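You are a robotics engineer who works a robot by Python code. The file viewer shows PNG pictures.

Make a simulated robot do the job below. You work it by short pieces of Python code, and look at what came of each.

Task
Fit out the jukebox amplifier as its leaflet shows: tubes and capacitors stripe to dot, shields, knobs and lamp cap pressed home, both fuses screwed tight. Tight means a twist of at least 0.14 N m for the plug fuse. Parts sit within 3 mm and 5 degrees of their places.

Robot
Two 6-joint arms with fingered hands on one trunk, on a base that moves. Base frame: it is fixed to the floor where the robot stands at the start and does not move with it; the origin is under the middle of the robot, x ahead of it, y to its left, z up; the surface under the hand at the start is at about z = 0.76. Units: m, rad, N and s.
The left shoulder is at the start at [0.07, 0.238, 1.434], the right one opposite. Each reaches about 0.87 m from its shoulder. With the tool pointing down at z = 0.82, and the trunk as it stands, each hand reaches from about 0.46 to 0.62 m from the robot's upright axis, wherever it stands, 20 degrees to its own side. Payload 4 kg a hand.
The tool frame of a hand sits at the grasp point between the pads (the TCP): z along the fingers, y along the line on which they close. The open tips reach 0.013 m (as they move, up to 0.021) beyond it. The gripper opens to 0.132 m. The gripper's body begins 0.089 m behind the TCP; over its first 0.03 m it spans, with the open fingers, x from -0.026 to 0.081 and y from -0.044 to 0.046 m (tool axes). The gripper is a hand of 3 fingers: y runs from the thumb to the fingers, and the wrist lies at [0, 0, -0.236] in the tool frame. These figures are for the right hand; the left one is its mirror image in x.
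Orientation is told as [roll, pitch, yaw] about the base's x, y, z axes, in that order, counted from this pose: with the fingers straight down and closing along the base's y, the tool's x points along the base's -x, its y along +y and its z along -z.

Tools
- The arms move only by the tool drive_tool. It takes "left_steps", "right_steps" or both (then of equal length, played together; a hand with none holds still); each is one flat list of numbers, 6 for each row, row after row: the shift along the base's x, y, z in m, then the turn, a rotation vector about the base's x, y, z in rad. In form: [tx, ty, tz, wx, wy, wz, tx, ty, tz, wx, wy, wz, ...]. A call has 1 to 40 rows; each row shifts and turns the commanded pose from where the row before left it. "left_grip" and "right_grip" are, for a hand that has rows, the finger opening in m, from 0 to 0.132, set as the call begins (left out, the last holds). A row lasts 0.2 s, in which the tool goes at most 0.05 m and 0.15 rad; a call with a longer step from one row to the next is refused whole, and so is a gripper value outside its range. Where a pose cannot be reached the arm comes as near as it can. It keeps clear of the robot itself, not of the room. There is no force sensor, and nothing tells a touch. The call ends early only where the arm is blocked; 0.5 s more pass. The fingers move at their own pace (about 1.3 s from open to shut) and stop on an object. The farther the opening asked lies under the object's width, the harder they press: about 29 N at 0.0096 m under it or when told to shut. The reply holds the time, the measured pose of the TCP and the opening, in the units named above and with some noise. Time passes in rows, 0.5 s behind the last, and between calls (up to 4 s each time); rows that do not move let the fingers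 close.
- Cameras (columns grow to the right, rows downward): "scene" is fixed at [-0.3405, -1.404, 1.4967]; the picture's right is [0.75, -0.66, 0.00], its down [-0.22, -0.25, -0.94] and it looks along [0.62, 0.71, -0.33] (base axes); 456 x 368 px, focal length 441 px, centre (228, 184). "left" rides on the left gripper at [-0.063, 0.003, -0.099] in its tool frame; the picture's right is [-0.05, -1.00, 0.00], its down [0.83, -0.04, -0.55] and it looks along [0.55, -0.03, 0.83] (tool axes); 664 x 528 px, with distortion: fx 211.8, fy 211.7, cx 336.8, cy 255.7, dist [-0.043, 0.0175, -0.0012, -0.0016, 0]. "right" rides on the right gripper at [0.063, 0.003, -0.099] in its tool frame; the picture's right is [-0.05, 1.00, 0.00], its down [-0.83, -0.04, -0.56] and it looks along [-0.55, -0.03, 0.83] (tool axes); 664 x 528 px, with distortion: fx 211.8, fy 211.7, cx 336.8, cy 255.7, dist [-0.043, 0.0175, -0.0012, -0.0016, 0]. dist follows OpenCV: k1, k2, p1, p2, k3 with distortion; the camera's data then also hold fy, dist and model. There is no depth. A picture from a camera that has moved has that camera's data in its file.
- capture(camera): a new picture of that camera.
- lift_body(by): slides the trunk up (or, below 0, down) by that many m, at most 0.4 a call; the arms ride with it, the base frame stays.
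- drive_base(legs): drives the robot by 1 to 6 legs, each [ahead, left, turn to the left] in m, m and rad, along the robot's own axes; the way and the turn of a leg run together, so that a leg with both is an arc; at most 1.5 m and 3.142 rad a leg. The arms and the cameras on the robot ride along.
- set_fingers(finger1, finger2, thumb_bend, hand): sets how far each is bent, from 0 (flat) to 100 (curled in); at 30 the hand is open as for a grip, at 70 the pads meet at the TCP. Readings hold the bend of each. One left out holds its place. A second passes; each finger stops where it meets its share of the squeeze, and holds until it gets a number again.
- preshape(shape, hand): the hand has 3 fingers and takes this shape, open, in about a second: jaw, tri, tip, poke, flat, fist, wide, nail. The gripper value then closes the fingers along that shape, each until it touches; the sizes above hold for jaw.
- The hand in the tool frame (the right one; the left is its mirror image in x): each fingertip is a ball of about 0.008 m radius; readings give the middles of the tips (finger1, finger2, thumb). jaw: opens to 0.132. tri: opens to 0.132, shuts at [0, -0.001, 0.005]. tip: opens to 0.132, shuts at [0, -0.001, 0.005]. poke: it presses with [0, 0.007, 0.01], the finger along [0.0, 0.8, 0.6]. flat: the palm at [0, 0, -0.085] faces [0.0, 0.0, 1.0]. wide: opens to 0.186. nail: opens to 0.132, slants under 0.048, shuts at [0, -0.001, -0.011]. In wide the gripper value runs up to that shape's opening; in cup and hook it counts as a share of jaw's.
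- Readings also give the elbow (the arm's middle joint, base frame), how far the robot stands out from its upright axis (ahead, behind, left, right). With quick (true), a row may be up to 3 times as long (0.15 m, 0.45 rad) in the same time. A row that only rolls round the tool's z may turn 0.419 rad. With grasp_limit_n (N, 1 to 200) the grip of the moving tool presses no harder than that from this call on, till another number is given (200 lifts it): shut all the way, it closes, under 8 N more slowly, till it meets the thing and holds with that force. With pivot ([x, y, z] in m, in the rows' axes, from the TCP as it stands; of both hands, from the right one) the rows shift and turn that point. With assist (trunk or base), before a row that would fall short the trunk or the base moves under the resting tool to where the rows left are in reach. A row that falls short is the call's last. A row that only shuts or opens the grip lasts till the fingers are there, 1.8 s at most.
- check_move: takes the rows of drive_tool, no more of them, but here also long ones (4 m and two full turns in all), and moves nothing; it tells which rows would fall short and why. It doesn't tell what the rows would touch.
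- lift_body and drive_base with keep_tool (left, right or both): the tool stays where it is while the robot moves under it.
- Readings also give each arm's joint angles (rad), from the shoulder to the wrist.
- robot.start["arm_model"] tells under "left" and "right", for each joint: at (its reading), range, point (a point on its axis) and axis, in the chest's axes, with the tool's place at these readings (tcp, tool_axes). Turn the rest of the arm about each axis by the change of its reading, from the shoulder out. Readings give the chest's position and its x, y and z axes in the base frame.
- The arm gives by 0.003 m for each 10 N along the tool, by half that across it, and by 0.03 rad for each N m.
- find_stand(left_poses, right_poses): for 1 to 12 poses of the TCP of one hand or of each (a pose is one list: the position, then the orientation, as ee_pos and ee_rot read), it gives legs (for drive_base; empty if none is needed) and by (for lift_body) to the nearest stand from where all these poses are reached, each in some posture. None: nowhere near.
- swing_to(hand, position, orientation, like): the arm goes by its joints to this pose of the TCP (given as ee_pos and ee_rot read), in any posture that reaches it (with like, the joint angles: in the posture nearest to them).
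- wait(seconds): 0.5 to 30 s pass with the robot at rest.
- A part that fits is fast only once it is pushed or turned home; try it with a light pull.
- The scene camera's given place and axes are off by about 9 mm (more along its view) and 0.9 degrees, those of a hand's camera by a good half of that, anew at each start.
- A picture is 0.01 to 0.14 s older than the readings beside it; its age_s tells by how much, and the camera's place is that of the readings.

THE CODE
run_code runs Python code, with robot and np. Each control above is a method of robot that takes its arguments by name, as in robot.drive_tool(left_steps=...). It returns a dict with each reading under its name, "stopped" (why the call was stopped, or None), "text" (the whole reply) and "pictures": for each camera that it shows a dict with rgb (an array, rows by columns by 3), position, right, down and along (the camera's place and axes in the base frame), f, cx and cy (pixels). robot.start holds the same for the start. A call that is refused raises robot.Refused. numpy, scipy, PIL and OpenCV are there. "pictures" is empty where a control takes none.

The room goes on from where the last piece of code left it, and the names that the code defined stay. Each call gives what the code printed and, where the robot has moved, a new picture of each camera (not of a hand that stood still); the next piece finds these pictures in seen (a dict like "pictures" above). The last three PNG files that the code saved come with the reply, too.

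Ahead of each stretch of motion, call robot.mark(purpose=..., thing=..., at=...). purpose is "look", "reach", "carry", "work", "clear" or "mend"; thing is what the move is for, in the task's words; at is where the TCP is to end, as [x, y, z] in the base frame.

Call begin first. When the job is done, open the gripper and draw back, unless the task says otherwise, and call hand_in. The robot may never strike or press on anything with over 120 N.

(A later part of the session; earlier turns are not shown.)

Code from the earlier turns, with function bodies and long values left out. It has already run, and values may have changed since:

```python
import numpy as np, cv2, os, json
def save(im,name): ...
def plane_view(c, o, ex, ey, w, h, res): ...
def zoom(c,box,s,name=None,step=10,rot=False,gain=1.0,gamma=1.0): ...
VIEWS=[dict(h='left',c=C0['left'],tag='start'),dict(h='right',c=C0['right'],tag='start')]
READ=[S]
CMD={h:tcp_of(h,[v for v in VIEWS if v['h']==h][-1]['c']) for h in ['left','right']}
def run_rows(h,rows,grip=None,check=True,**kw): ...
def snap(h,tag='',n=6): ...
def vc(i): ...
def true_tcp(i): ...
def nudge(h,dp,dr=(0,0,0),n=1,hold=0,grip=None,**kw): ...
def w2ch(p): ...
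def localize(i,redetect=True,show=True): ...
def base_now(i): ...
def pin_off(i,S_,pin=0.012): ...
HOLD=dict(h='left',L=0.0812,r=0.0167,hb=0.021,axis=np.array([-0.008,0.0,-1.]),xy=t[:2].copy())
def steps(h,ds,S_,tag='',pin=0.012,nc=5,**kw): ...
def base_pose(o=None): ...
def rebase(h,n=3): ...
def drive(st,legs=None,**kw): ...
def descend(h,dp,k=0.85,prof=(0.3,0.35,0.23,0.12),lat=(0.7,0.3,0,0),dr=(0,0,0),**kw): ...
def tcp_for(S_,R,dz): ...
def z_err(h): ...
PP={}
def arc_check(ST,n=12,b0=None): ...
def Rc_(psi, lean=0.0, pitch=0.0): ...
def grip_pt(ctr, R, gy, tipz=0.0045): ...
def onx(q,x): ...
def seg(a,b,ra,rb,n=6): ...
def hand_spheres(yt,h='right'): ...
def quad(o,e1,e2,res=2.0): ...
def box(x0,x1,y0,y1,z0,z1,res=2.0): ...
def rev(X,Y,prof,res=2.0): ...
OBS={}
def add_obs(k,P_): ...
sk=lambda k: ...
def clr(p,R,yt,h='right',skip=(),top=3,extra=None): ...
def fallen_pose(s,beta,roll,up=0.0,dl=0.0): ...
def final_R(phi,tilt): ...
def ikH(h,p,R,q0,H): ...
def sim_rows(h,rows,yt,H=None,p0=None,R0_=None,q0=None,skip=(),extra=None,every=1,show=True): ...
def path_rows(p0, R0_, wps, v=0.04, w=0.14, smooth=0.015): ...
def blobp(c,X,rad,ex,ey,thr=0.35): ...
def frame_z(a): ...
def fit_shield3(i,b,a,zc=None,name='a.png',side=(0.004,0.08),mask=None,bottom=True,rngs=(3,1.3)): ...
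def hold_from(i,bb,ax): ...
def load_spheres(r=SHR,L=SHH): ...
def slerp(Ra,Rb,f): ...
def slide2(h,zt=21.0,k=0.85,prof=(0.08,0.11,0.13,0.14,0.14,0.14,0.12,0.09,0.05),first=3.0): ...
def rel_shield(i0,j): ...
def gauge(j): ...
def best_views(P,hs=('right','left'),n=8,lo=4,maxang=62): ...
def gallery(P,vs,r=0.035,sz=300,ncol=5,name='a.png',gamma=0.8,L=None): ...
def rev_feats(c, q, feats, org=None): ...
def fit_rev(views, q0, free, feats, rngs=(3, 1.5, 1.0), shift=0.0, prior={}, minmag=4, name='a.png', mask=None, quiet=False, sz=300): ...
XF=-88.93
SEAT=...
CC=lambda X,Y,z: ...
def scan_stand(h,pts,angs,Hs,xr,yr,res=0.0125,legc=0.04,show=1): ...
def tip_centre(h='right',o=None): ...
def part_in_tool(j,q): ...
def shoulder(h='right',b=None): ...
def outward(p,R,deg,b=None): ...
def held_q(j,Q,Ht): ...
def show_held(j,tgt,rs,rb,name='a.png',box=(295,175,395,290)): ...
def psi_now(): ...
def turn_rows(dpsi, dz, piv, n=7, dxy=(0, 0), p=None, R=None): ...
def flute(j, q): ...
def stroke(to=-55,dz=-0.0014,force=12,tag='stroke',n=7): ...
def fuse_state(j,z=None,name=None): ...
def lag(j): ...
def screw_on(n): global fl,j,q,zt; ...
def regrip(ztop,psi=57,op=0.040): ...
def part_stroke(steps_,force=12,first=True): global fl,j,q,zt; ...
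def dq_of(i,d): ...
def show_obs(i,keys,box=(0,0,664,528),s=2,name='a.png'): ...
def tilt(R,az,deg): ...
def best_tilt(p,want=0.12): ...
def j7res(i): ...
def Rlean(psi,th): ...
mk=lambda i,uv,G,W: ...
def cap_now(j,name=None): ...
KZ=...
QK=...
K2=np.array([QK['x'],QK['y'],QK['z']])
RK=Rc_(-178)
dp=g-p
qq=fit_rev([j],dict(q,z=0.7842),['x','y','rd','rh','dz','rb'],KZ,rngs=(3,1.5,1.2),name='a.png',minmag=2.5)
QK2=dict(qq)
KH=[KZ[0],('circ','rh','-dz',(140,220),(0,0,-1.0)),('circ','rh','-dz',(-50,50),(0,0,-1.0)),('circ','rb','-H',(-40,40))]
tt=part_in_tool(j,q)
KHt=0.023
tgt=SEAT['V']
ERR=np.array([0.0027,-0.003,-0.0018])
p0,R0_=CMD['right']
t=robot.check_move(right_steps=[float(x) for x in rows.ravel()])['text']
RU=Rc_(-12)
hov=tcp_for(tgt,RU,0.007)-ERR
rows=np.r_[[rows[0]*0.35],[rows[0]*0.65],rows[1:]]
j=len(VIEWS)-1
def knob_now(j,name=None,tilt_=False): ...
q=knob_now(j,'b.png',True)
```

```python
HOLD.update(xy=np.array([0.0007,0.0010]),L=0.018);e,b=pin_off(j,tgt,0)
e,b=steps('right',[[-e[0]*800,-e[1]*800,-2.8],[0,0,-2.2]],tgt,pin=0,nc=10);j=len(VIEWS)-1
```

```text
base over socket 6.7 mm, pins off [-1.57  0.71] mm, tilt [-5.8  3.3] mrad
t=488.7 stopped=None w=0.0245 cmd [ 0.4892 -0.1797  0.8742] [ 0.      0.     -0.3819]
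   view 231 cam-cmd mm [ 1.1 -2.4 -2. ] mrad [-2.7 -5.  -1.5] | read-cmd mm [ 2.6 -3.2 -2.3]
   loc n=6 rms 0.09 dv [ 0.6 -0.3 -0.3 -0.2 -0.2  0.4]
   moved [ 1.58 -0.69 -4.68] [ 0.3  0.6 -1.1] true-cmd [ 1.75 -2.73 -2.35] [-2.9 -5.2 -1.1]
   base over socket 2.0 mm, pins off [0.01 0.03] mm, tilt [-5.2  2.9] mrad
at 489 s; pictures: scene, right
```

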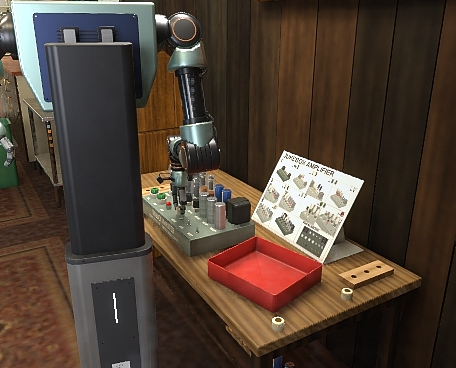

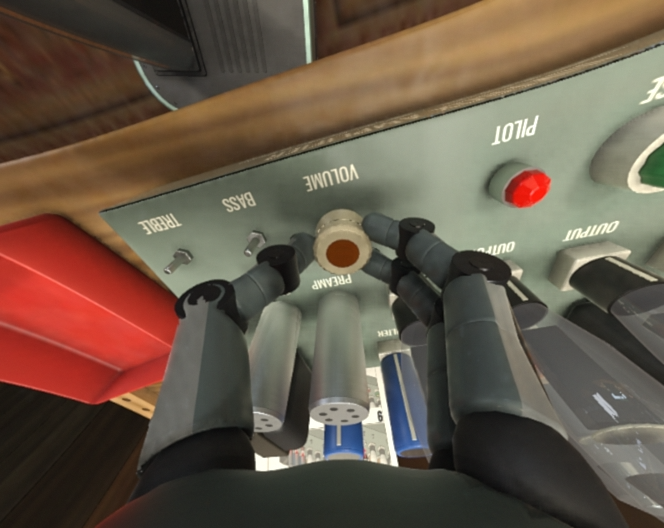

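```python
e,b=steps('right',[[0,0,-3.0],[0,0,-3.0]],tgt,pin=0,nc=10);j=len(VIEWS)-1;q=knob_now(j)
if z_err('right')<-0.0006:
    p=CMD['right'][0];robot.mark(purpose='work',thing='knob',at=[float(p[0]),float(p[1]),float(p[2]-0.014)])
    for rows in ([[0,0,-3.5],[0,0,-3.5]],[[0,0,-4.0]],[[0,0,-4.0]],[[0,0,-3.5]]):
        e,b=steps('right',rows,tgt,pin=0,nc=10);j=len(VIEWS)-1;q=knob_now(j)
        if z_err('right')+0.0022>0.0035: break
```

```text
t=489.5 stopped=None w=0.0245 cmd [ 0.4892 -0.1797  0.8682] [ 0.      0.     -0.3819]
   view 232 cam-cmd mm [ 2.2 -4.8 -1.7] mrad [-4.  -4.6 -2.4] | read-cmd mm [ 1.4 -3.3 -2.4]
   loc n=6 rms 0.08 dv [-0.2  1.5 -0.6  1.2 -0.7  1.1]
   moved [ 0.18 -0.57 -5.94] [ 0.2 -0.1 -0.2] true-cmd [ 1.92 -3.3  -2.29] [-2.8 -5.3 -1.3]
   base over socket -3.9 mm, pins off [ 0.19 -0.54] mm, tilt [-5.3  2.8] mrad
   knob top [ -0.18  -0.06 871.63] on axis 871.36 in tool [ 1.08  1.29 -5.73] tips [ 0.4  1.6 21.5]
t=490.3 stopped=None w=0.0243 cmd [ 0.4892 -0.1797  0.8612] [ 0.      0.     -0.3819]
   view 233 cam-cmd mm [ 1.7 -4.3 -2.7] mrad [-3.2 -5.5 -0.6] | read-cmd mm [ 0.8 -3.2 -2.3]
   loc n=6 rms 0.08 dv [-0.1  0.9  0.2  1.1 -0.4 -0.5]
   moved [-0.32 -0.11 -7.18] [ 0.7 -0.6  0.3] true-cmd [ 1.61 -3.41 -2.47] [-2.1 -5.9 -1. ]
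   base over socket -11.1 mm, pins off [-0.12 -0.64] mm, tilt [-5.9  2.1] mrad
   knob top [ -0.76   0.09 864.9 ] on axis 863.82 in tool [ 1.41  1.45 -6.18] tips [ 0.4  1.6 21.5]
t=491.4 stopped=None w=0.0243 cmd [ 0.4892 -0.1797  0.8572] [ 0.      0.     -0.3819]
   view 234 cam-cmd mm [ 1.6 -4.1 -0.6] mrad [-3.6 -6.3 -3.2] | read-cmd mm [ 1.6 -3.1 -1.5]
   loc n=6 rms 0.09 dv [ 0.1  0.6 -0.6  0.7  0.2  1.8]
   moved [ 0.11 -0.03 -2.76] [-0.8 -0.3 -0.3] true-cmd [ 1.72 -3.44 -1.23] [-2.9 -6.2 -1.3]
   base over socket -13.8 mm, pins off [-0.01 -0.68] mm, tilt [-6.2  2.9] mrad
   knob top [ -0.42  -0.03 861.96] on axis 861.35 in tool [ 1.17  1.45 -6.  ] tips [ 0.4  1.6 21.5]
t=491.9 stopped=None w=0.0251 cmd [ 0.4892 -0.1797  0.8532] [ 0.      0.     -0.3819]
   view 235 cam-cmd mm [ 2.4 -3.5  1.6] mrad [-1.3 -7.2  0.1] | read-cmd mm [ 1.8 -3.6  2.8]
   loc n=6 rms 0.08 dv [-0.5  0.2 -0.1  0.   0.4 -1.1]
   moved [ 0.19  0.13 -1.19] [ 1.6 -0.6  0.4] true-cmd [ 1.9  -3.31  1.58] [-1.3 -6.8 -0.9]
   base over socket -15.0 mm, pins off [ 0.19 -0.53] mm, tilt [-6.8  1.3] mrad
   knob top [ -0.03   0.03 862.18] on axis 862.16 in tool [ 0.95  1.47 -7.4 ] tips [ 0.   1.  21.8]
at 492 s; pictures: scene, right
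```

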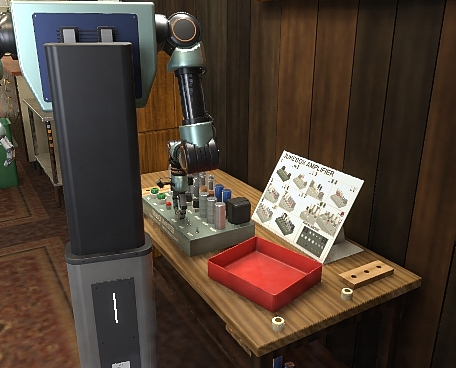

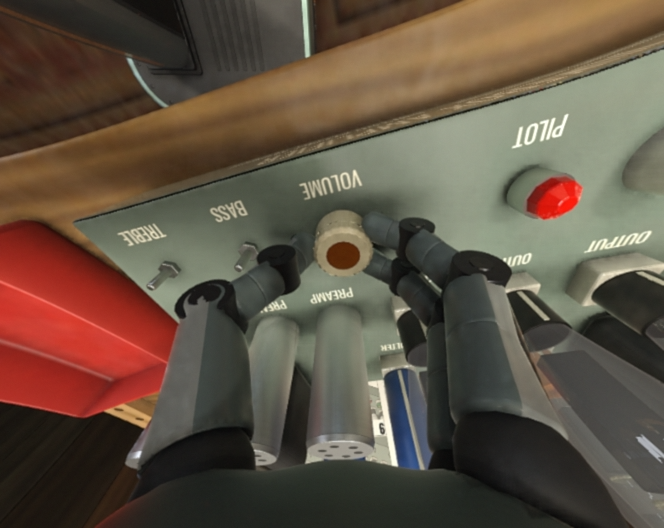

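```python
e,b=steps('right',[[0,0,-4.0],[0,0,0]],tgt,pin=0,nc=10,grip=0.0,grasp_limit_n=24);j=len(VIEWS)-1;q=knob_now(j,'a.png')
c=vc(227);save(zoom(VIEWS[228]['c'],(470,20,664,150),7),'b.png')
```

```text
t=492.6 stopped=None w=0.0249 cmd [ 0.4892 -0.1797  0.8492] [ 0.      0.     -0.3819]
   view 236 cam-cmd mm [ 1.6 -2.9  3.7] mrad [ 2.2 -9.8 -1.2] | read-cmd mm [ 0.9 -2.2  3.3]
   loc n=4 rms 0.03 dv [ 0.3  0.2 -0.4 -0.1 -0.2  0.3]
   moved [-0.01  0.62 -2.29] [ 3.4 -3.3  0.1] true-cmd [ 1.89 -2.69  3.3 ] [  2.1 -10.1  -0.9]
   base over socket -17.3 mm, pins off [0.24 0.15] mm, tilt [-10.1  -2.1] mrad
   knob top [ -0.04   0.14 862.21] on axis 862.10 in tool [ 0.72  1.05 -9.72] tips [ 1.   0.4 21.2]
at 493 s; pictures: scene, a.png, b.png
```

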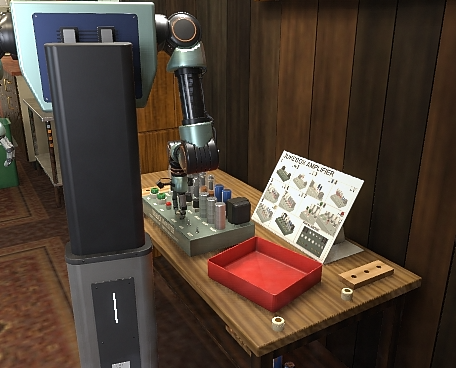

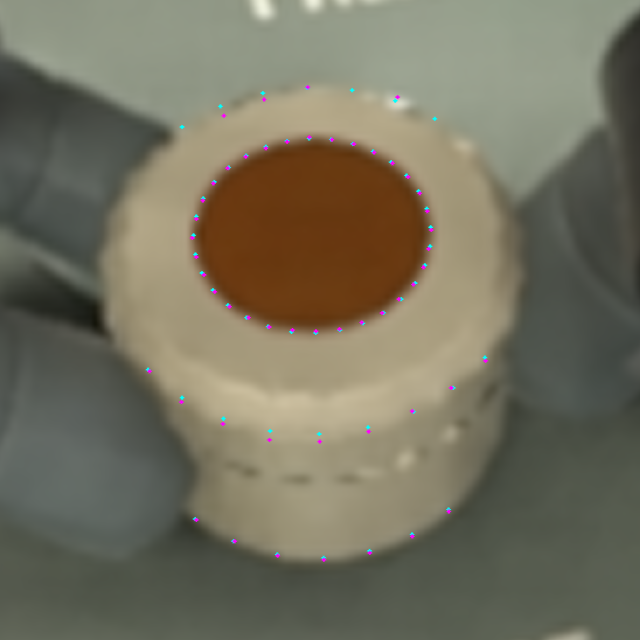

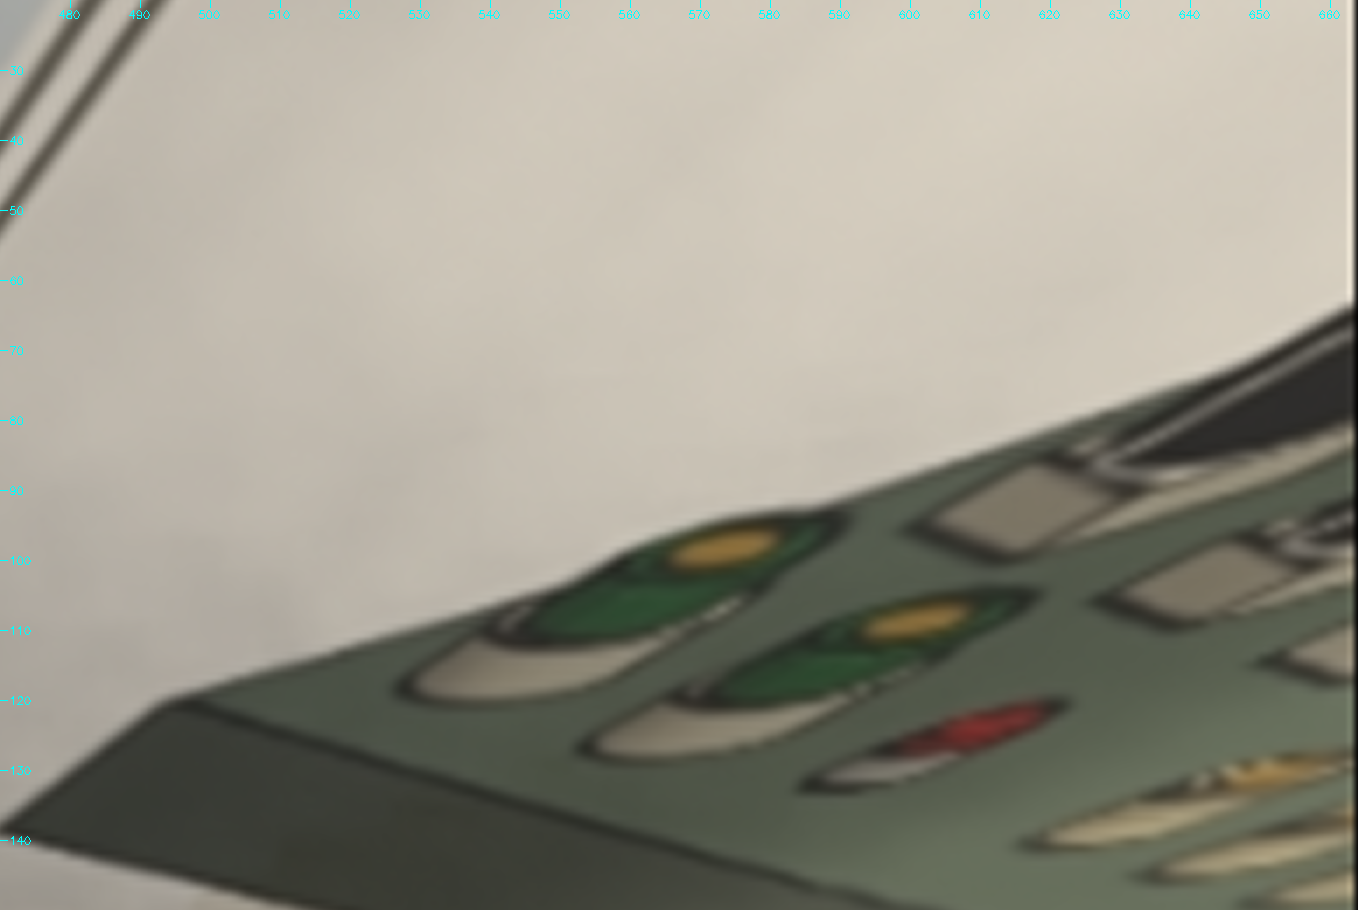

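```python
BLc,TL,TR=PP['leafBL'],PP['leafTL'],PP['leafTR'];ex=(TR-TL)/np.linalg.norm(TR-TL);ey=BLc-TL;ey-=ex*(ey@ex);Hh=np.linalg.norm(ey);ey/=Hh
o=BLc+ex*0.125-ey*0.095
ims=[plane_view(vc(i),o,ex,ey,0.15,0.095,0.0002) for i in (227,195,229,193)]
im=np.vstack([np.hstack(ims[:2]),np.hstack(ims[2:])]);save(255*(np.clip(im,0,255)/255)**0.75,'a.png');print(im.shape)
```

```text
(950, 1498, 3)
at 493 s; pictures: a.png
```

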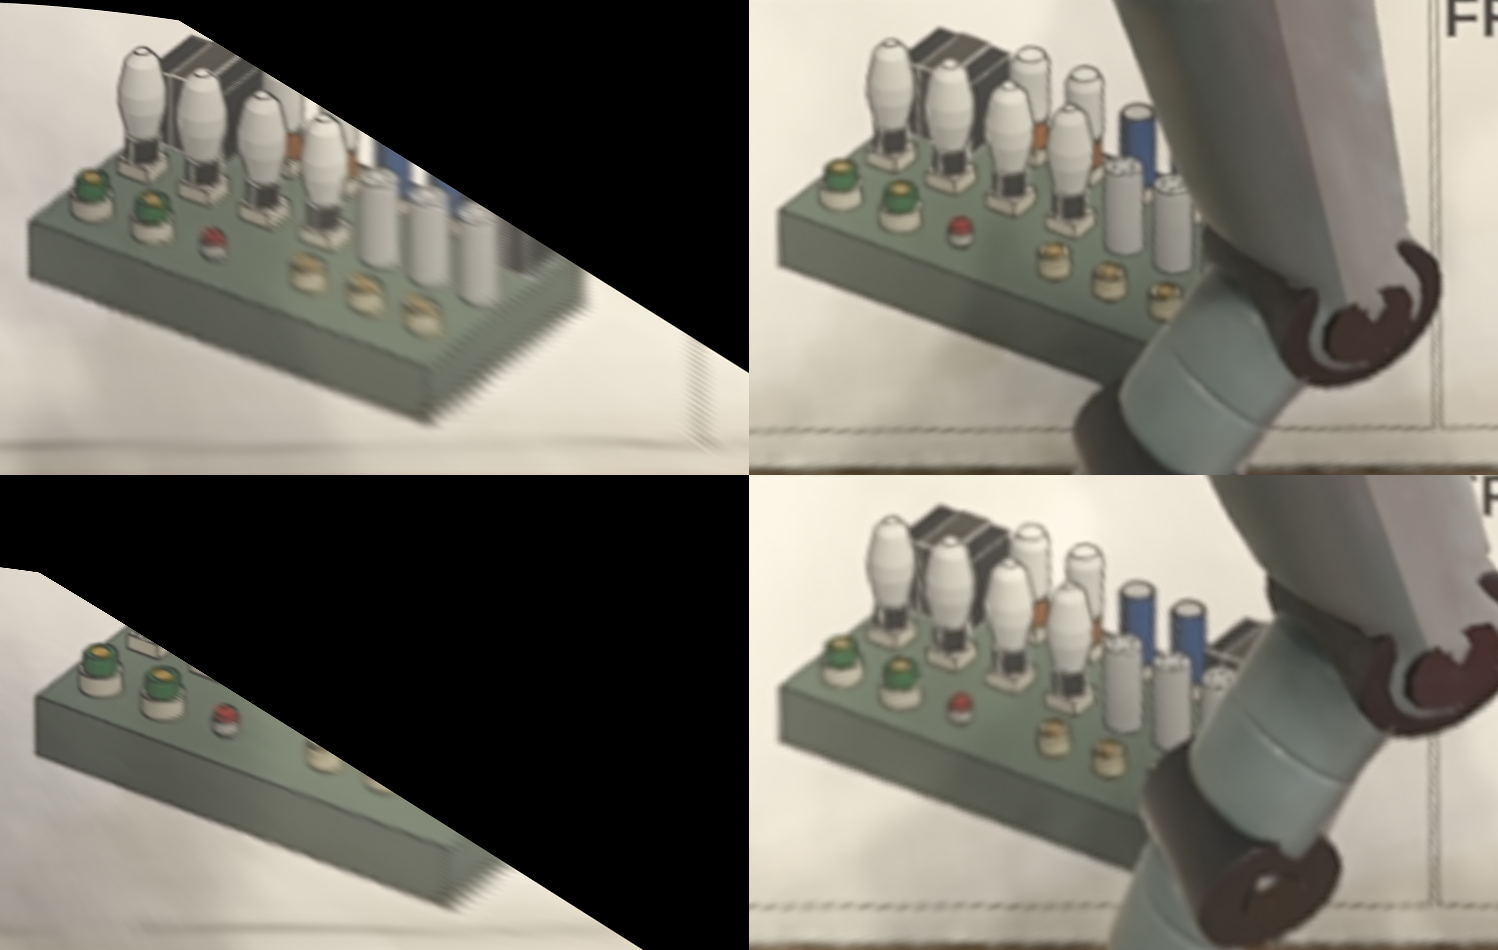

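```python
add_obs('V',rev(XF,-67.62,[(16,839),(16,861),(0,862)]))
K1=np.r_[0.3755,-0.7741,0.7845]
pts=[K1-[0,0,0.006],K1+[0,0,0.07],K2-[0,0,0.006],K2+[0,0,0.08],CC(-89,-133,0.85),CC(-89,-133,0.90),CC(-89,-198,0.85),CC(-89,-198,0.90),CC(-60,-450,0.885)]
scan_stand('right',pts,np.radians([30,36,42,48,54,60,66]),[READ[-1]['chest position'][2]],(-0.2,0.2),(-0.8,-0.35),res=0.0075)
print(base_pose())
```

```text
[-0.454  0.524  0.025 -0.478  1.467] [ 0.42  0.29 -0.39  0.28 -0.22 -0.45 -0.25 -0.32  0.45] 0.14
[-0.204  0.628  0.018 -0.5    1.467] [ 0.41  0.21 -0.02  0.27 -0.11 -0.2  -0.14 -0.2   0.48] -0.023
[-0.076  0.733  0.01  -0.523  1.467] [ 0.37  0.13 -0.02  0.23 -0.   -0.08 -0.03 -0.07  0.51] 0.003
[ 0.058  0.838  0.003 -0.553  1.467] [0.32 0.08 0.08 0.2  0.1  0.06 0.08 0.06 0.49] 0.255
[ 0.053  0.942  0.025 -0.598  1.467] [0.27 0.05 0.24 0.15 0.08 0.1  0.1  0.08 0.51] 0.161
[ 0.033  1.047  0.04  -0.635  1.467] [0.24 0.03 0.29 0.12 0.05 0.18 0.16 0.14 0.52] 0.161
[-0.034  1.152  0.018 -0.658  1.467] [ 0.22 -0.03  0.26  0.01  0.05  0.24  0.3   0.35  0.44] 0.08
[ 0.1356 -0.3429  1.147 ]
at 493 s; pictures: none, as the robot has not moved
```

```python
pts=[K1-[0,0,0.006],K1+[0,0,0.04],K2-[0,0,0.006],K2+[0,0,0.05],CC(-89,-133,0.85),CC(-89,-133,0.885),CC(-89,-198,0.85),CC(-89,-198,0.885)]
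for Hs_ in ([1.4665],[1.49]):
    scan_stand('right',pts,np.radians([48,51,54,57,60,63]),Hs_,(-0.1,0.15),(-0.75,-0.45),res=0.004,legc=0.045)
```

```text
[ 0.069  0.838  0.    -0.554  1.466] [0.33 0.19 0.08 0.25 0.1  0.08 0.09 0.07] 0.118
[ 0.128  0.89   0.    -0.566  1.466] [0.3  0.16 0.13 0.24 0.13 0.14 0.14 0.13] 0.116
[ 0.13   0.942  0.004 -0.582  1.466] [0.27 0.13 0.18 0.22 0.13 0.18 0.18 0.17] 0.03
[ 0.115  0.995  0.028 -0.61   1.466] [0.24 0.12 0.26 0.21 0.13 0.16 0.15 0.14] 0.142
[ 0.103  1.047  0.028 -0.626  1.466] [0.23 0.1  0.27 0.2  0.11 0.21 0.2  0.2 ] 0.088
[ 0.095  1.1    0.024 -0.642  1.466] [0.22 0.1  0.27 0.2  0.1  0.22 0.27 0.27] 0.071
[ 0.036  0.838  0.02  -0.542  1.49 ] [0.35 0.21 0.05 0.25 0.04 0.04 0.06 0.05] 0.13
[ 0.088  0.89   0.02  -0.554  1.49 ] [0.32 0.18 0.09 0.26 0.09 0.09 0.11 0.1 ] 0.157
[ 0.129  0.942  0.024 -0.566  1.49 ] [0.29 0.15 0.13 0.25 0.14 0.13 0.16 0.15] 0.082
[ 0.14   0.995  0.024 -0.586  1.49 ] [0.28 0.14 0.16 0.25 0.14 0.19 0.2  0.19] 0.053
[ 0.13   1.047  0.036 -0.61   1.49 ] [0.26 0.13 0.21 0.24 0.13 0.21 0.2  0.2 ] 0.126
[ 0.117  1.1    0.04  -0.626  1.49 ] [0.25 0.12 0.23 0.24 0.13 0.23 0.25 0.25] 0.001
at 493 s; pictures: none, as the robot has not moved
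```

```python
p=CMD['right'][0];robot.mark(purpose='clear',thing='knob',at=[float(p[0]),float(p[1]),0.91])
nudge('right',[0,0,0.005],grip=0.044,hold=2,grasp_limit_n=18)
snap('right','released V',10);localize(-1);j=len(VIEWS)-1
q=fit_rev([j],dict(QK2,x=tgt[0],y=tgt[1],z=0.862),['x','y','z','tx','ty'],KH,rngs=(3,1.5,1.2),name=None,minmag=2.5);print(tgt)
ST3=np.array([0.004,-0.580,0.93])
p0,R0_=CMD['right'];A=CC(-104,-85,0.91);RA=Rc_(5)
rows=path_rows(p0,R0_,[(p0+[0,0,0.035],R0_),(A,RA)],v=0.035,smooth=0.012)
_=sim_rows('right',rows,30)
cm=CMD['right'];CMD['right']=(A,RA);arc_check(ST3,n=6);CMD['right']=cm
for k in ('B','T'):
    for psi in (30,40,50,60):
        R=Rc_(psi);print(k,psi,clr(tcp_for(SEAT[k],R,-0.014),R,30,skip=(k,'chassis'),top=2))
```

```text
t=493.8 stopped=None w=0.0447 cmd [ 0.4892 -0.1797  0.8542] [ 0.      0.     -0.3819]
   view 237 cam-cmd mm [ 0.7 -3.7 -2.6] mrad [-4.7 -4.6 -2.1] | read-cmd mm [ 0.4 -3.  -1.5]
   loc n=6 rms 0.10 dv [ 0.5  1.1  0.2  1.4 -0.2  1. ]
   x 490.87(0.10) y -181.24(0.05) z 862.15(0.17) tx -0.97(3.59) ty -3.49(5.55) | mad 0.08 [52] 
[ 0.49077408 -0.18133446  0.8518    ]
0 [-91. -66. 869.] [-0.36  0.08  1.86  0.07 -1.5  -0.02] dq 0.05  [(5.7, 'V', 'th0'), (25.7, 'chassis', 'f10')]
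1 [-92. -68. 891.] [-0.37  0.08  1.94  0.08 -1.57 -0.04] dq 0.08  [(21.4, 'V', 'f20'), (35.2, 'O4', 'f21')]
2 [-97. -75. 899.] [-0.4   0.08  1.98  0.07 -1.58 -0.15] dq 0.11  [(26.0, 'V', 'f20'), (42.2, 'B', 'th0')]
3 [-102.  -82.  907.] [-0.43  0.07  2.03  0.06 -1.6  -0.26] dq 0.11  [(33.0, 'V', 'f20'), (46.4, 'B', 'th0')]
4 [-104.  -85.  910.] [-0.44  0.06  2.05  0.06 -1.61 -0.31] dq 0.05  [(36.3, 'V', 'f20'), (48.8, 'B', 'th0')]
worst (5.7, 'V', 'th0', 0)
[-0.2716526176927182, -0.0070898793003666164, -0.21699999999999997]
[ 0.117 -0.384  1.111] [ 0.085  0.261 -0.119] [array([-622.,  231., 1040.]), array([-108., -140.,  910.])]
[ 0.097 -0.425  1.075] [ 0.091  0.276 -0.126] [array([-614.,  194., 1040.]), array([-114., -195.,  910.])]
[ 0.076 -0.465  1.038] [ 0.095  0.293 -0.134] [array([-608.,  157., 1040.]), array([-121., -250.,  910.])]
[ 0.054 -0.504  1.002] [ 0.097  0.312 -0.144] [array([-602.,  120., 1040.]), array([-131., -304.,  910.])]
[ 0.029 -0.543  0.966] [ 0.097  0.332 -0.156] [array([-598.,   83., 1040.]), array([-143., -359.,  910.])]
[ 0.004 -0.58   0.93 ] [ 0.095  0.354 -0.17 ] [array([-596.,   45., 1040.]), array([-156., -412.,  910.])]
B 30 [(4.3, 'V', 'f20'), (28.8, 'T', 'th0')]
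B 40 [(7.8, 'V', 'f20'), (25.9, 'P2', 'th1')]
B 50 [(12.8, 'V', 'f20'), (17.5, 'P2', 'th1')]
B 60 [(10.3, 'P2', 'th1'), (18.8, 'V', 'f20')]
T 30 [(19.4, 'B', 'f20'), (38.4, 'P3', 'th2')]
T 40 [(22.5, 'B', 'f20'), (29.6, 'P3', 'th1')]
T 50 [(20.9, 'P3', 'th1'), (27.0, 'B', 'f20')]
T 60 [(12.9, 'P3', 'th1'), (31.9, 'B', 'f20')]
at 494 s; pictures: scene, right
```

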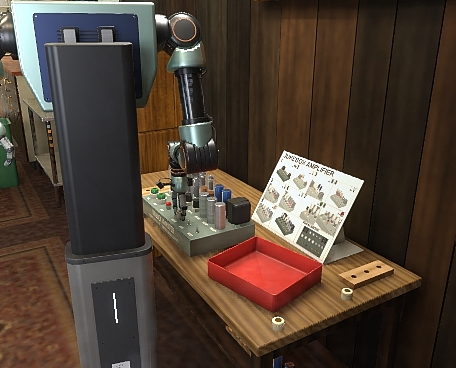

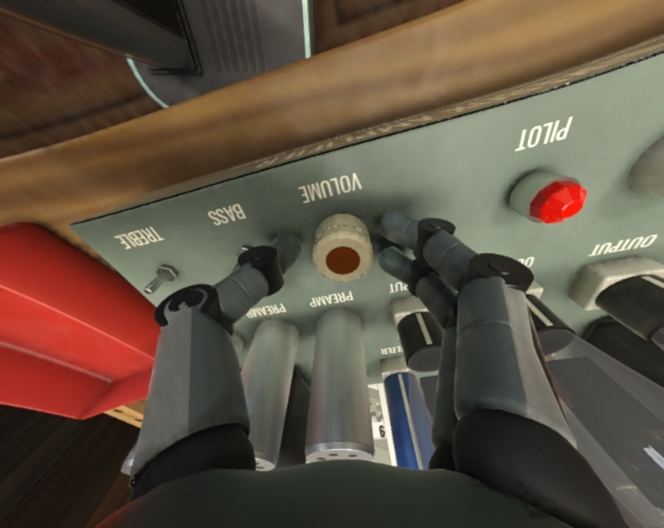

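```python
A=CC(-98,-70,0.905)
rows=path_rows(p0,R0_,[(p0+[0,0,0.035],R0_),(A,R0_)],v=0.035,smooth=0.012)
run_rows('right',rows)
robot.mark(purpose='reach',thing='knob',at=[float(x) for x in K2-[0,0,0.0045]])
drive(ST3)
rebase('right',8)
RK=Rc_(50);gK=grip_pt(K2-[0,0,0.0045],RK,0.001);off=np.array([0.,0,0])
p0,R0_=CMD['right'];hov=gK+[0,0,0.045]-off
rows=path_rows(p0,R0_,[(CC(120,-630,0.872),RK),(hov+[0,0,0.015],RK),(hov,RK)],v=0.04,w=0.14,smooth=0.015)
t=robot.check_move(right_steps=[float(x) for x in rows.ravel()])['text'];print(len(rows),t)
_=sim_rows('right',rows,30);print(clr(gK,RK,30,skip=('knob2',),top=3))
```

```text
t=494.9 stopped=None w=0.0443 cmd [ 0.4814 -0.1821  0.905 ] [ 0.      0.     -0.3819]
497.0 None [ 0.0051 -0.5729  0.928 ] [0.0103, -0.5663, 1.4666]
   view 238 cam-cmd mm [ 5.4  3.4 -4.3] mrad [-5.2 -3.4  1.8] | read-cmd mm [ 5.3  1.8 -4.3]
   loc n=1 rms 0.04 dv [ 0.9 -2.   0.1 -0.1 -0.3 -1. ]
    right [ 0.384  -0.4897  0.9008] [-0.0023 -0.006  -0.6   ]
14 every row is in reach
right fingertips at the last pose, as now bent (base frame): [[0.595, -0.798, 0.822], [0.613, -0.782, 0.822], [0.644, -0.837, 0.822]]
0 [-127. -403.  899.] [-0.41  0.15  1.99  0.14 -1.57 -0.05] dq 0.09  [(65.8, 'tray', 'f10'), (125.6, 'table', 'f10')]
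1 [-101. -427.  896.] [-0.45  0.31  1.98  0.28 -1.51 -0.12] dq 0.16  [(63.5, 'tray', 'th0'), (122.7, 'table', 'f10')]
2 [ -75. -451.  893.] [-0.5   0.47  1.96  0.41 -1.43 -0.2 ] dq 0.15  [(66.9, 'tray', 'th0'), (119.9, 'table', 'f10')]
3 [ -49. -475.  891.] [-0.55  0.61  1.93  0.53 -1.33 -0.29] dq 0.15  [(76.6, 'tray', 'th0'), (117.0, 'table', 'f10')]
4 [ -23. -499.  888.] [-0.6   0.75  1.89  0.64 -1.22 -0.4 ] dq 0.13  [(86.1, 'tray', 'f10'), (114.2, 'table', 'f10')]
5 [   3. -523.  885.] [-0.65  0.87  1.83  0.74 -1.1  -0.54] dq 0.14  [(66.7, 'tray', 'th0'), (111.3, 'table', 'f10')]
6 [  29. -546.  882.] [-0.7   0.97  1.76  0.85 -0.98 -0.7 ] dq 0.16  [(50.7, 'tray', 'th0'), (108.5, 'table', 'f10')]
7 [  55. -570.  879.] [-0.74  1.04  1.68  0.96 -0.88 -0.9 ] dq 0.20  [(47.3, 'tray', 'th0'), (105.6, 'table', 'f10')]
8 [  81. -594.  876.] [-0.77  1.09  1.59  1.08 -0.81 -1.13] dq 0.23  [(43.4, 'tray', 'f10'), (94.8, 'knob2', 'th0')]
9 [ 107. -618.  873.] [-0.77  1.12  1.48  1.2  -0.76 -1.4 ] dq 0.27  [(41.5, 'tray', 'f20'), (78.4, 'knob2', 'th0')]
10 [ 131. -641.  862.] [-0.7   1.07  1.33  1.28 -0.77 -1.65] dq 0.25  [(46.9, 'tray', 'f20'), (64.4, 'knob2', 'th0')]
11 [ 151. -663.  840.] [-0.57  0.98  1.13  1.3  -0.81 -1.86] dq 0.21  [(45.0, 'knob2', 'th0'), (59.5, 'tray', 'f20')]
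12 [ 152. -665.  828.] [-0.51  0.93  1.06  1.28 -0.82 -1.91] dq 0.07  [(33.9, 'knob2', 'th0'), (52.1, 'rack', 'th0')]
13 [ 152. -665.  825.] [-0.49  0.92  1.04  1.27 -0.82 -1.92] dq 0.02  [(31.4, 'knob2', 'th0'), (50.1, 'rack', 'th0')]
worst (31.4, 'knob2', 'th0', 13)
[(6.7, 'table', 'f10'), (34.5, 'rack', 'th0'), (41.2, 'tray', 'f21')]
at 497 s; pictures: scene, right, left
```

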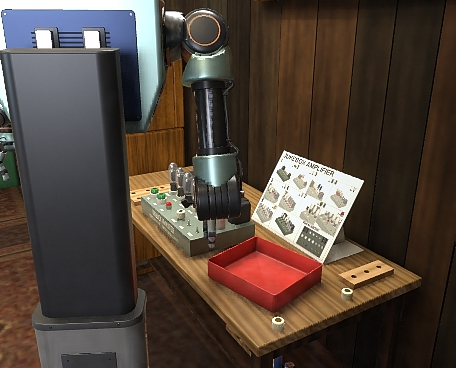

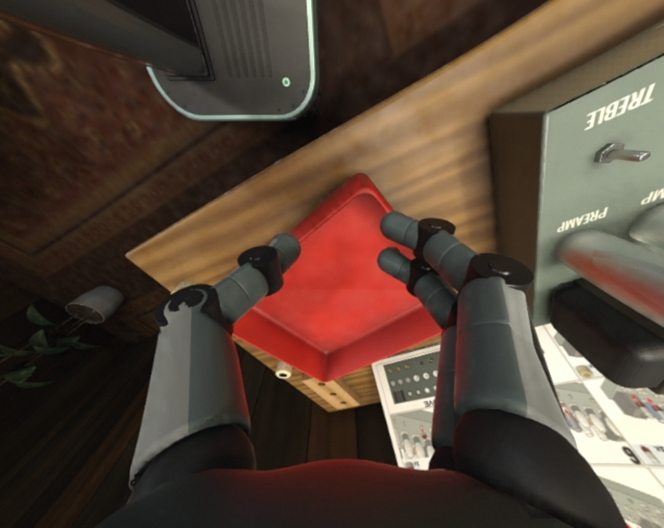

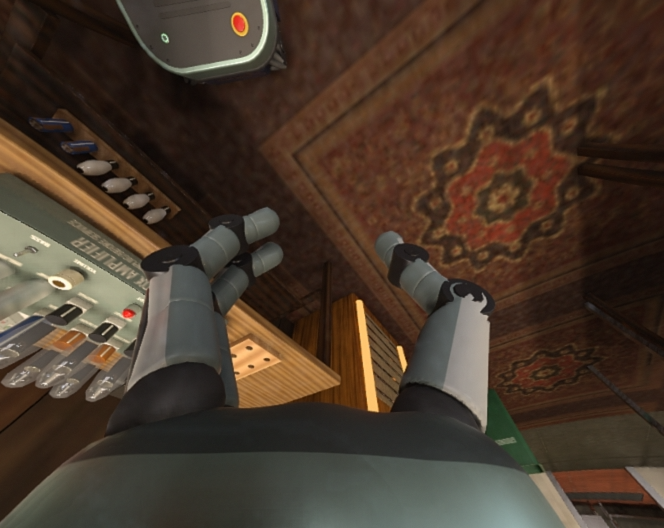

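```python
import inspect
print(np.round(np.array(rows).reshape(-1,6),4))
print(K1,K2,gK,SEAT['B'],SEAT['T'],SEAT.keys())
print(QK,QK2)
```

```text
[[ 0.0118 -0.0154 -0.0016  0.0001  0.0004  0.0712]
 [ 0.0215 -0.028  -0.0029  0.0002  0.0007  0.1295]
 [ 0.0215 -0.028  -0.0029  0.0002  0.0007  0.1295]
 [ 0.0215 -0.028  -0.0029  0.0002  0.0007  0.1295]
 [ 0.0215 -0.028  -0.0029  0.0002  0.0007  0.1295]
 [ 0.0215 -0.028  -0.0029  0.0002  0.0007  0.1295]
 [ 0.0215 -0.028  -0.0029  0.0002  0.0007  0.1295]
 [ 0.0215 -0.028  -0.0029  0.0002  0.0007  0.1295]
 [ 0.0215 -0.028  -0.0029  0.0002  0.0007  0.1295]
 [ 0.0215 -0.028  -0.0029  0.0002  0.0007  0.1295]
 [ 0.019  -0.0269 -0.0118  0.0001  0.0003  0.064 ]
 [ 0.016  -0.0248 -0.0212  0.      0.      0.    ]
 [ 0.0011 -0.0018 -0.0123  0.      0.      0.    ]
 [ 0.0003 -0.0004 -0.003   0.      0.      0.    ]]
[ 0.3755 -0.7741  0.7845] [ 0.62513044 -0.81060004  0.78468027] [ 0.62577485 -0.81136473  0.78018027] [ 0.47960924 -0.2453481   0.8518    ] [ 0.4684444  -0.30936175  0.8518    ] dict_keys(['U1', 'U2', 'PI', 'V', 'B', 'T'])
{'x': np.float64(0.6251304431005387), 'y': np.float64(-0.8106000405198814), 'z': np.float64(0.7846802714356336), 'rd': np.float64(0.008505041807985482), 'rh': np.float64(0.015864778538019216), 'dz': np.float64(0.002027596322067782), 'rb': np.float64(0.016137816410541808), 'H': np.float64(0.02278752783909447), 'tx': 0.0, 'ty': 0.0} {'x': np.float64(0.738335990938264), 'y': np.float64(-0.3181598228786312), 'z': 0.7842, 'rd': np.float64(0.00875775421588774), 'rh': np.float64(0.015655819478795952), 'dz': np.float64(0.0020551906956104205), 'rb': np.float64(0.016160987768989523), 'H': np.float64(0.02278752783909447), 'tx': 0.0, 'ty': 0.0}
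at 497 s; pictures: none, as the robot has not moved
```

```python
robot.mark(purpose='reach',thing='knob',at=[float(x) for x in gK])
o=run_rows('right',rows)
c=snap('right','knob2 hover',8);j=len(VIEWS)-1;localize(j)
qk=fit_rev([j],dict(QK,x=K2[0],y=K2[1],z=0.7842),['x','y'],KZ[:3],rngs=(5,3,1.2),minmag=3)
print(true_tcp(j)[0], z_err('right'))
```

```text
t=500.8 stopped=None w=0.0443 cmd [ 0.6258 -0.8114  0.8252] [-0.      0.      0.7002]
   view 239 cam-cmd mm [0.3 0.7 1.1] mrad [-6.   0.9 -1.8] | read-cmd mm [-2.2  0.8  1. ]
   no landmarks
   x 626.66(0.06) y -811.30(0.07) | mad 0.21 [57] 
[ 0.626057   -0.81066011  0.82632765] 0.0011473747715086136
at 501 s; pictures: scene, right, left, a.png
```

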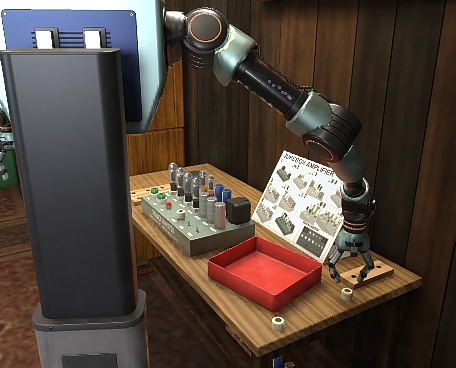

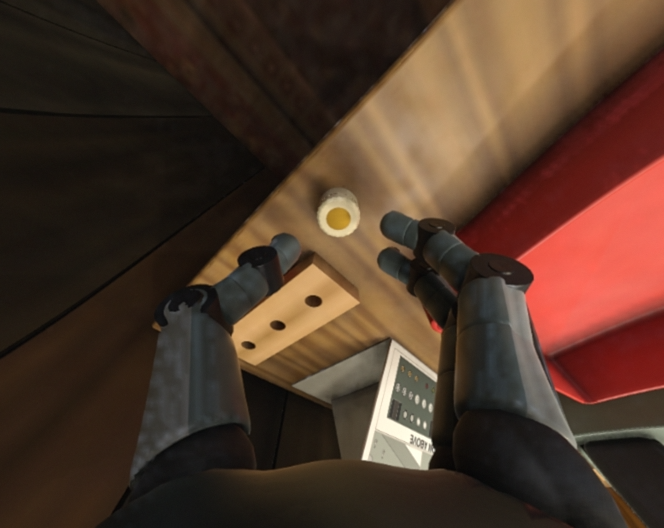

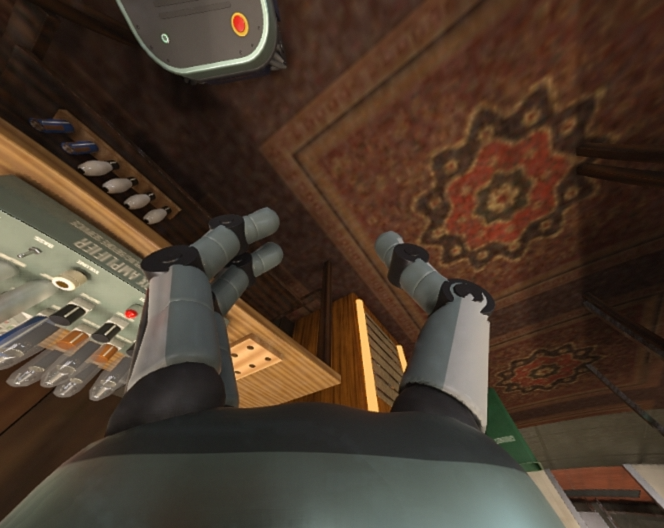

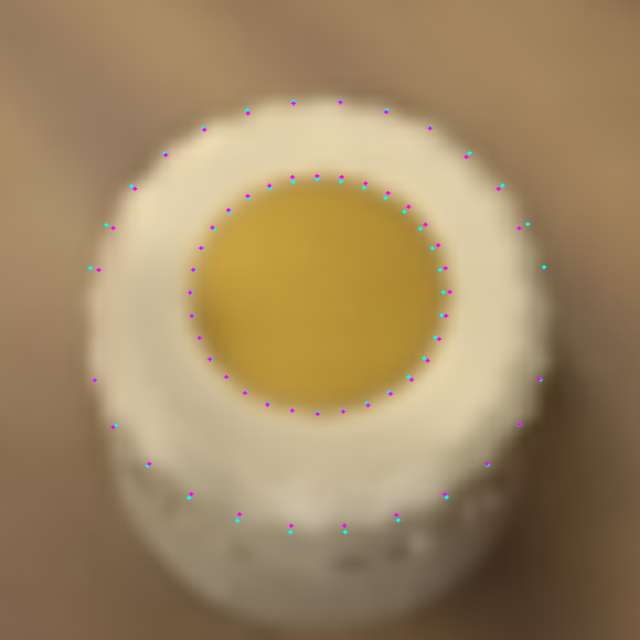

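```python
top=np.array([qk['x'],qk['y'],0.7842])
g=grip_pt(top-[0,0,.0045],RK,.0015)
print((g-true_tcp(j)[0])*1e3)
o=descend('right',g-true_tcp(j)[0],k=0.7)
c=snap('right','knob2 at grip',8);j2=len(VIEWS)-1;localize(j2)
q2=fit_rev([j2],dict(QK2,x=top[0],y=top[1],z=0.7842),['x','y'],KH,rngs=(5,3,1.2),minmag=2.5)
print('in tool',(part_in_tool(j2,q2)*1e3).round(2),'tips',(tip_centre()*1e3).round(1))
```

```text
[  1.5687093   -1.7819515  -46.62764621]
t=501.8 stopped=None w=0.0443 cmd [ 0.6269 -0.8126  0.7786] [-0.      0.      0.7002]
   view 240 cam-cmd mm [-2.9  0.1  1. ] mrad [-3.6  1.  -2.9] | read-cmd mm [-3.8 -1.   0.9]
   no landmarks
   x 625.15(0.03) y -809.78(0.03) | mad 0.02 [55] 
in tool [-2.6   1.31 -4.7 ] tips [ 0.3  0.9 31.9]
at 502 s; pictures: scene, right, a.png
```

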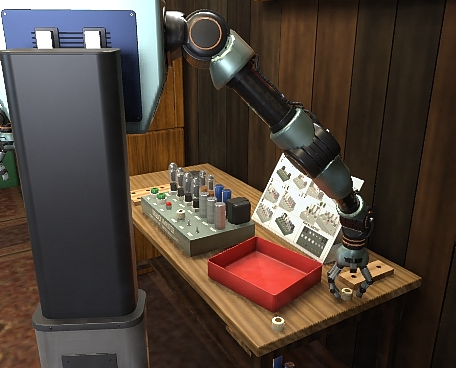

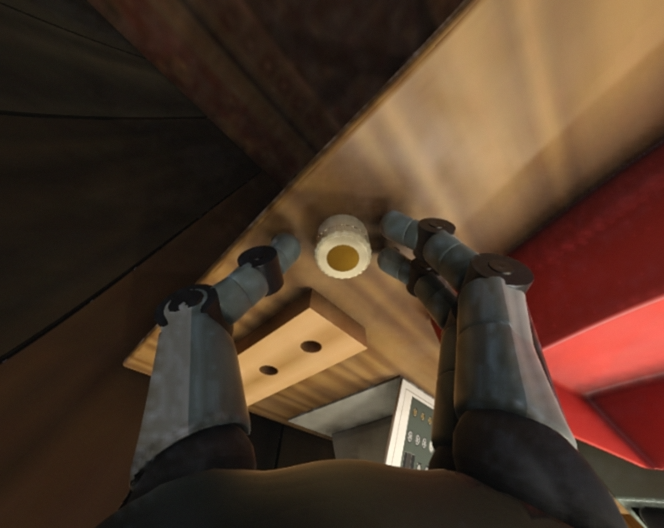

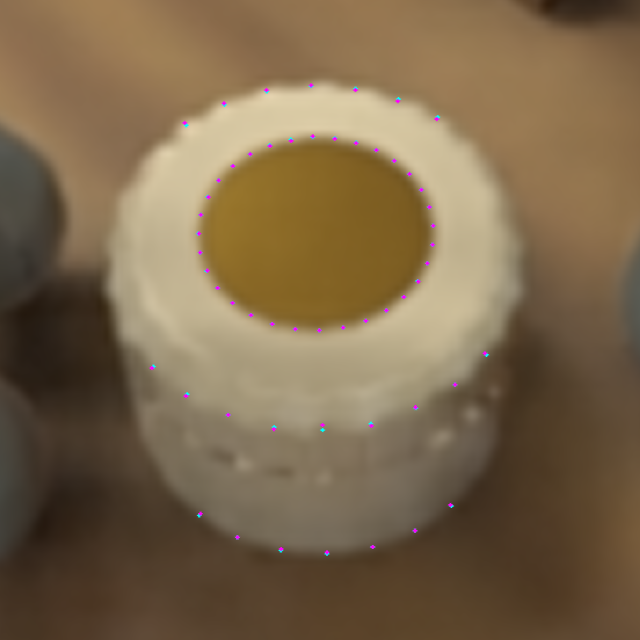

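```python
p,R=true_tcp(j2)
d=R@np.array([-0.0027,0.0002,0]);d[2]=0
o=nudge('right',d,grip=0.0,grasp_limit_n=22,hold=3)
c=snap('right','knob2 held',8);j3=len(VIEWS)-1;localize(j3)
q3=fit_rev([j3],dict(q2),['x','y'],KH,rngs=(5,3,1.2),minmag=2.5)
print('in tool',(part_in_tool(j3,q3)*1e3).round(2),'tips',(tip_centre()*1e3).round(1))
q3b=fit_rev([j3],dict(q3),['x','y','z','tx','ty'],KH,rngs=(3,1.2),minmag=2.5,name=None)
print('in tool',(part_in_tool(j3,q3b)*1e3).round(2))
print(np.round(o['right_fingertips'],4))
```

```text
t=503.1 stopped=None w=0.0250 cmd [ 0.6288 -0.8107  0.7786] [-0.      0.      0.7002]
   view 241 cam-cmd mm [-2.4 -0.8  0.8] mrad [-3.9  1.1 -2.4] | read-cmd mm [-2.6 -1.   2.2]
   no landmarks
   x 626.19(0.03) y -812.20(0.03) | mad 0.09 [55] 
in tool [ 0.61 -0.45 -4.8 ] tips [-0.2 -0.5 22.8]
   x 626.29(0.09) y -812.10(0.08) z 783.96(0.17) tx 0.90(4.46) ty -0.87(5.57) | mad 0.07 [55] 
in tool [ 0.47 -0.44 -4.56]
[[ 0.0119  0.0189  0.0051]
 [-0.0125  0.0188  0.0048]
 [-0.0002 -0.0233  0.0043]]
at 503 s; pictures: scene, right, a.png
```

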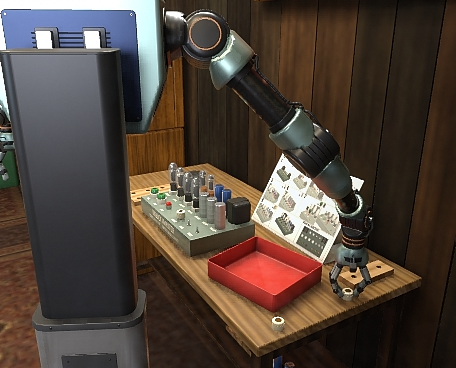

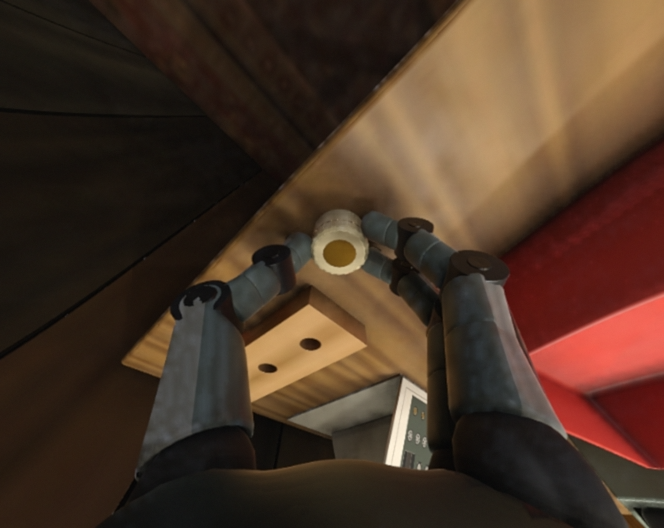

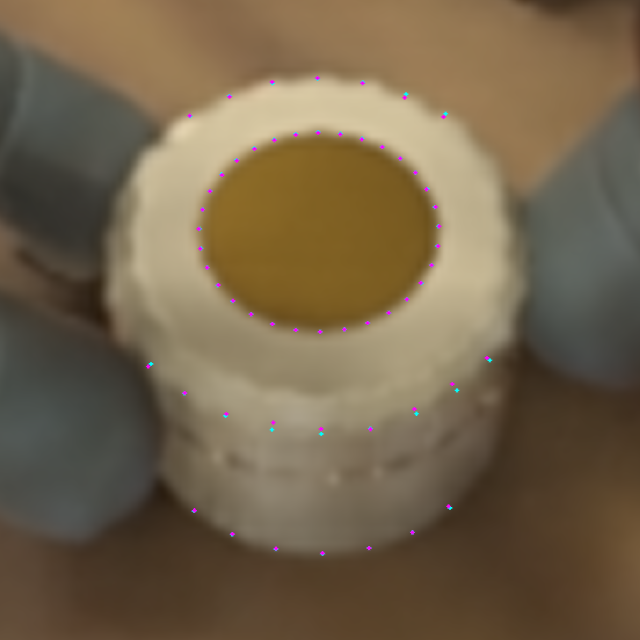

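```python
OBS.pop('knob2',None)
HOLD.update(xy=np.array([0.0006,-0.00045]),L=0.018,axis=np.array([0,0,-1.]))
tgt=SEAT['B'];print(w2ch(tgt)*1e3,w2ch(SEAT['T'])*1e3,w2ch(CMD['right'][0])*1e3)
RB=Rc_(52)
hv=tcp_for(tgt,RB,0.007)
p0,R0=CMD['right']
wB=w2ch(hv)*1e3
wps=[(p0+[0,0,0.05],None),(CC(60,-540,0.875),None),(CC(wB[0]-12,-260,0.905),RB),(hv+[0,0,0.022],RB),(hv,RB)]
rows=path_rows(p0,R0,wps,v=0.036)
rows=np.r_[[rows[0]*0.35],[rows[0]*0.65],rows[1:]]
_=sim_rows('right',rows,22,extra=load_spheres(0.016,0.023))
print(robot.check_move(right_steps=[float(x) for x in rows.ravel()])['text'][:600])
```

```text
[ -88.93 -132.6   851.8 ] [ -88.93 -197.58  851.8 ] [ 155.1988604  -663.93237994  778.55262523]
0 [ 155. -664.  785.] [-0.28  0.79  0.78  1.18 -0.83 -2.09] dq 0.01  [(11.7, 'table', 'f10'), (29.3, 'rack', 'load')]
1 [ 155. -664.  797.] [-0.34  0.83  0.87  1.2  -0.84 -2.03] dq 0.09  [(24.0, 'table', 'f10'), (29.3, 'rack', 'load')]
2 [ 153. -661.  829.] [-0.5   0.93  1.07  1.25 -0.84 -1.89] dq 0.20  [(43.7, 'rack', 'load'), (55.4, 'table', 'f10')]
3 [ 133. -635.  839.] [-0.56  0.95  1.23  1.18 -0.84 -1.71] dq 0.17  [(36.4, 'tray', 'f20'), (63.5, 'rack', 'load')]
4 [ 113. -609.  849.] [-0.6   0.96  1.37  1.1  -0.87 -1.56] dq 0.15  [(18.5, 'tray', 'f20'), (75.6, 'table', 'f10')]
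5 [  93. -583.  859.] [-0.61  0.96  1.48  1.02 -0.92 -1.43] dq 0.13  [(20.0, 'tray', 'load'), (85.4, 'table', 'f10')]
6 [  73. -557.  869.] [-0.6   0.94  1.58  0.94 -0.98 -1.33] dq 0.10  [(31.1, 'tray', 'load'), (95.2, 'table', 'f10')]
7 [  54. -529.  876.] [-0.56  0.89  1.66  0.85 -1.07 -1.26] dq 0.09  [(54.7, 'tray', 'load'), (102.6, 'table', 'f10')]
8 [  37. -500.  879.] [-0.49  0.8   1.7   0.76 -1.18 -1.25] dq 0.11  [(80.8, 'tray', 'th0'), (105.8, 'table', 'f10')]
9 [  20. -470.  883.] [-0.41  0.7   1.73  0.67 -1.28 -1.24] dq 0.10  [(95.7, 'tray', 'load'), (109.0, 'table', 'f10')]
10 [   3. -440.  886.] [-0.34  0.6   1.75  0.57 -1.38 -1.25] dq 0.11  [(93.8, 'tray', 'f20'), (112.2, 'table', 'f10')]
11 [ -14. -410.  889.] [-0.27  0.49  1.76  0.47 -1.46 -1.27] dq 0.11  [(72.1, 'tray', 'f20'), (115.4, 'table', 'f10')]
12 [ -31. -381.  892.] [-0.21  0.38  1.75  0.37 -1.53 -1.3 ] dq 0.11  [(59.7, 'tray', 'load'), (118.6, 'table', 'f10')]
13 [ -49. -351.  895.] [-0.15  0.27  1.73  0.27 -1.58 -1.32] dq 0.11  [(56.3, 'tray', 'load'), (100.8, 'chassis', 'f20')]
14 [ -66. -321.  898.] [-0.09  0.16  1.7   0.16 -1.62 -1.35] dq 0.10  [(60.5, 'tray', 'load'), (79.8, 'chassis', 'f20')]
15 [ -83. -292.  902.] [-0.03  0.07  1.66  0.07 -1.64 -1.37] dq 0.10  [(65.3, 'chassis', 'f20'), (73.4, 'T', 'f20')]
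16 [ -99. -262.  905.] [ 0.03 -0.02  1.61 -0.02 -1.64 -1.38] dq 0.09  [(56.2, 'T', 'f20'), (56.8, 'chassis', 'load')]
17 [ -98. -228.  903.] [ 0.13 -0.05  1.49 -0.05 -1.62 -1.37] dq 0.12  [(36.8, 'T', 'load'), (51.1, 'P3', 'th1')]
18 [ -95. -194.  902.] [ 0.24 -0.08  1.35 -0.08 -1.58 -1.36] dq 0.14  [(32.1, 'T', 'load'), (33.8, 'P3', 'th1')]
19 [ -92. -160.  900.] [ 0.35 -0.1   1.18 -0.09 -1.53 -1.34] dq 0.17  [(31.7, 'P3', 'th1'), (31.8, 'B', 'load')]
20 [ -89. -132.  892.] [ 0.46 -0.11  0.99 -0.1  -1.45 -1.32] dq 0.19  [(24.3, 'P2', 'th1'), (24.4, 'B', 'load')]
21 [ -89. -132.  880.] [ 0.47 -0.1   0.93 -0.09 -1.41 -1.31] dq 0.06  [(13.9, 'B', 'load'), (20.2, 'P2', 'th1')]
22 [ -89. -132.  877.] [ 0.48 -0.1   0.91 -0.09 -1.39 -1.31] dq 0.02  [(11.8, 'B', 'load'), (19.6, 'P2', 'th1')]
worst (11.7, 'table', 'f10', 0)
every row is in reach
right fingertips at the last pose, as now bent (base frame): [[0.456, -0.24, 0.873], [0.474, -0.224, 0.873], [0.492, -0.262, 0.874]]
at 503 s; pictures: scene
```

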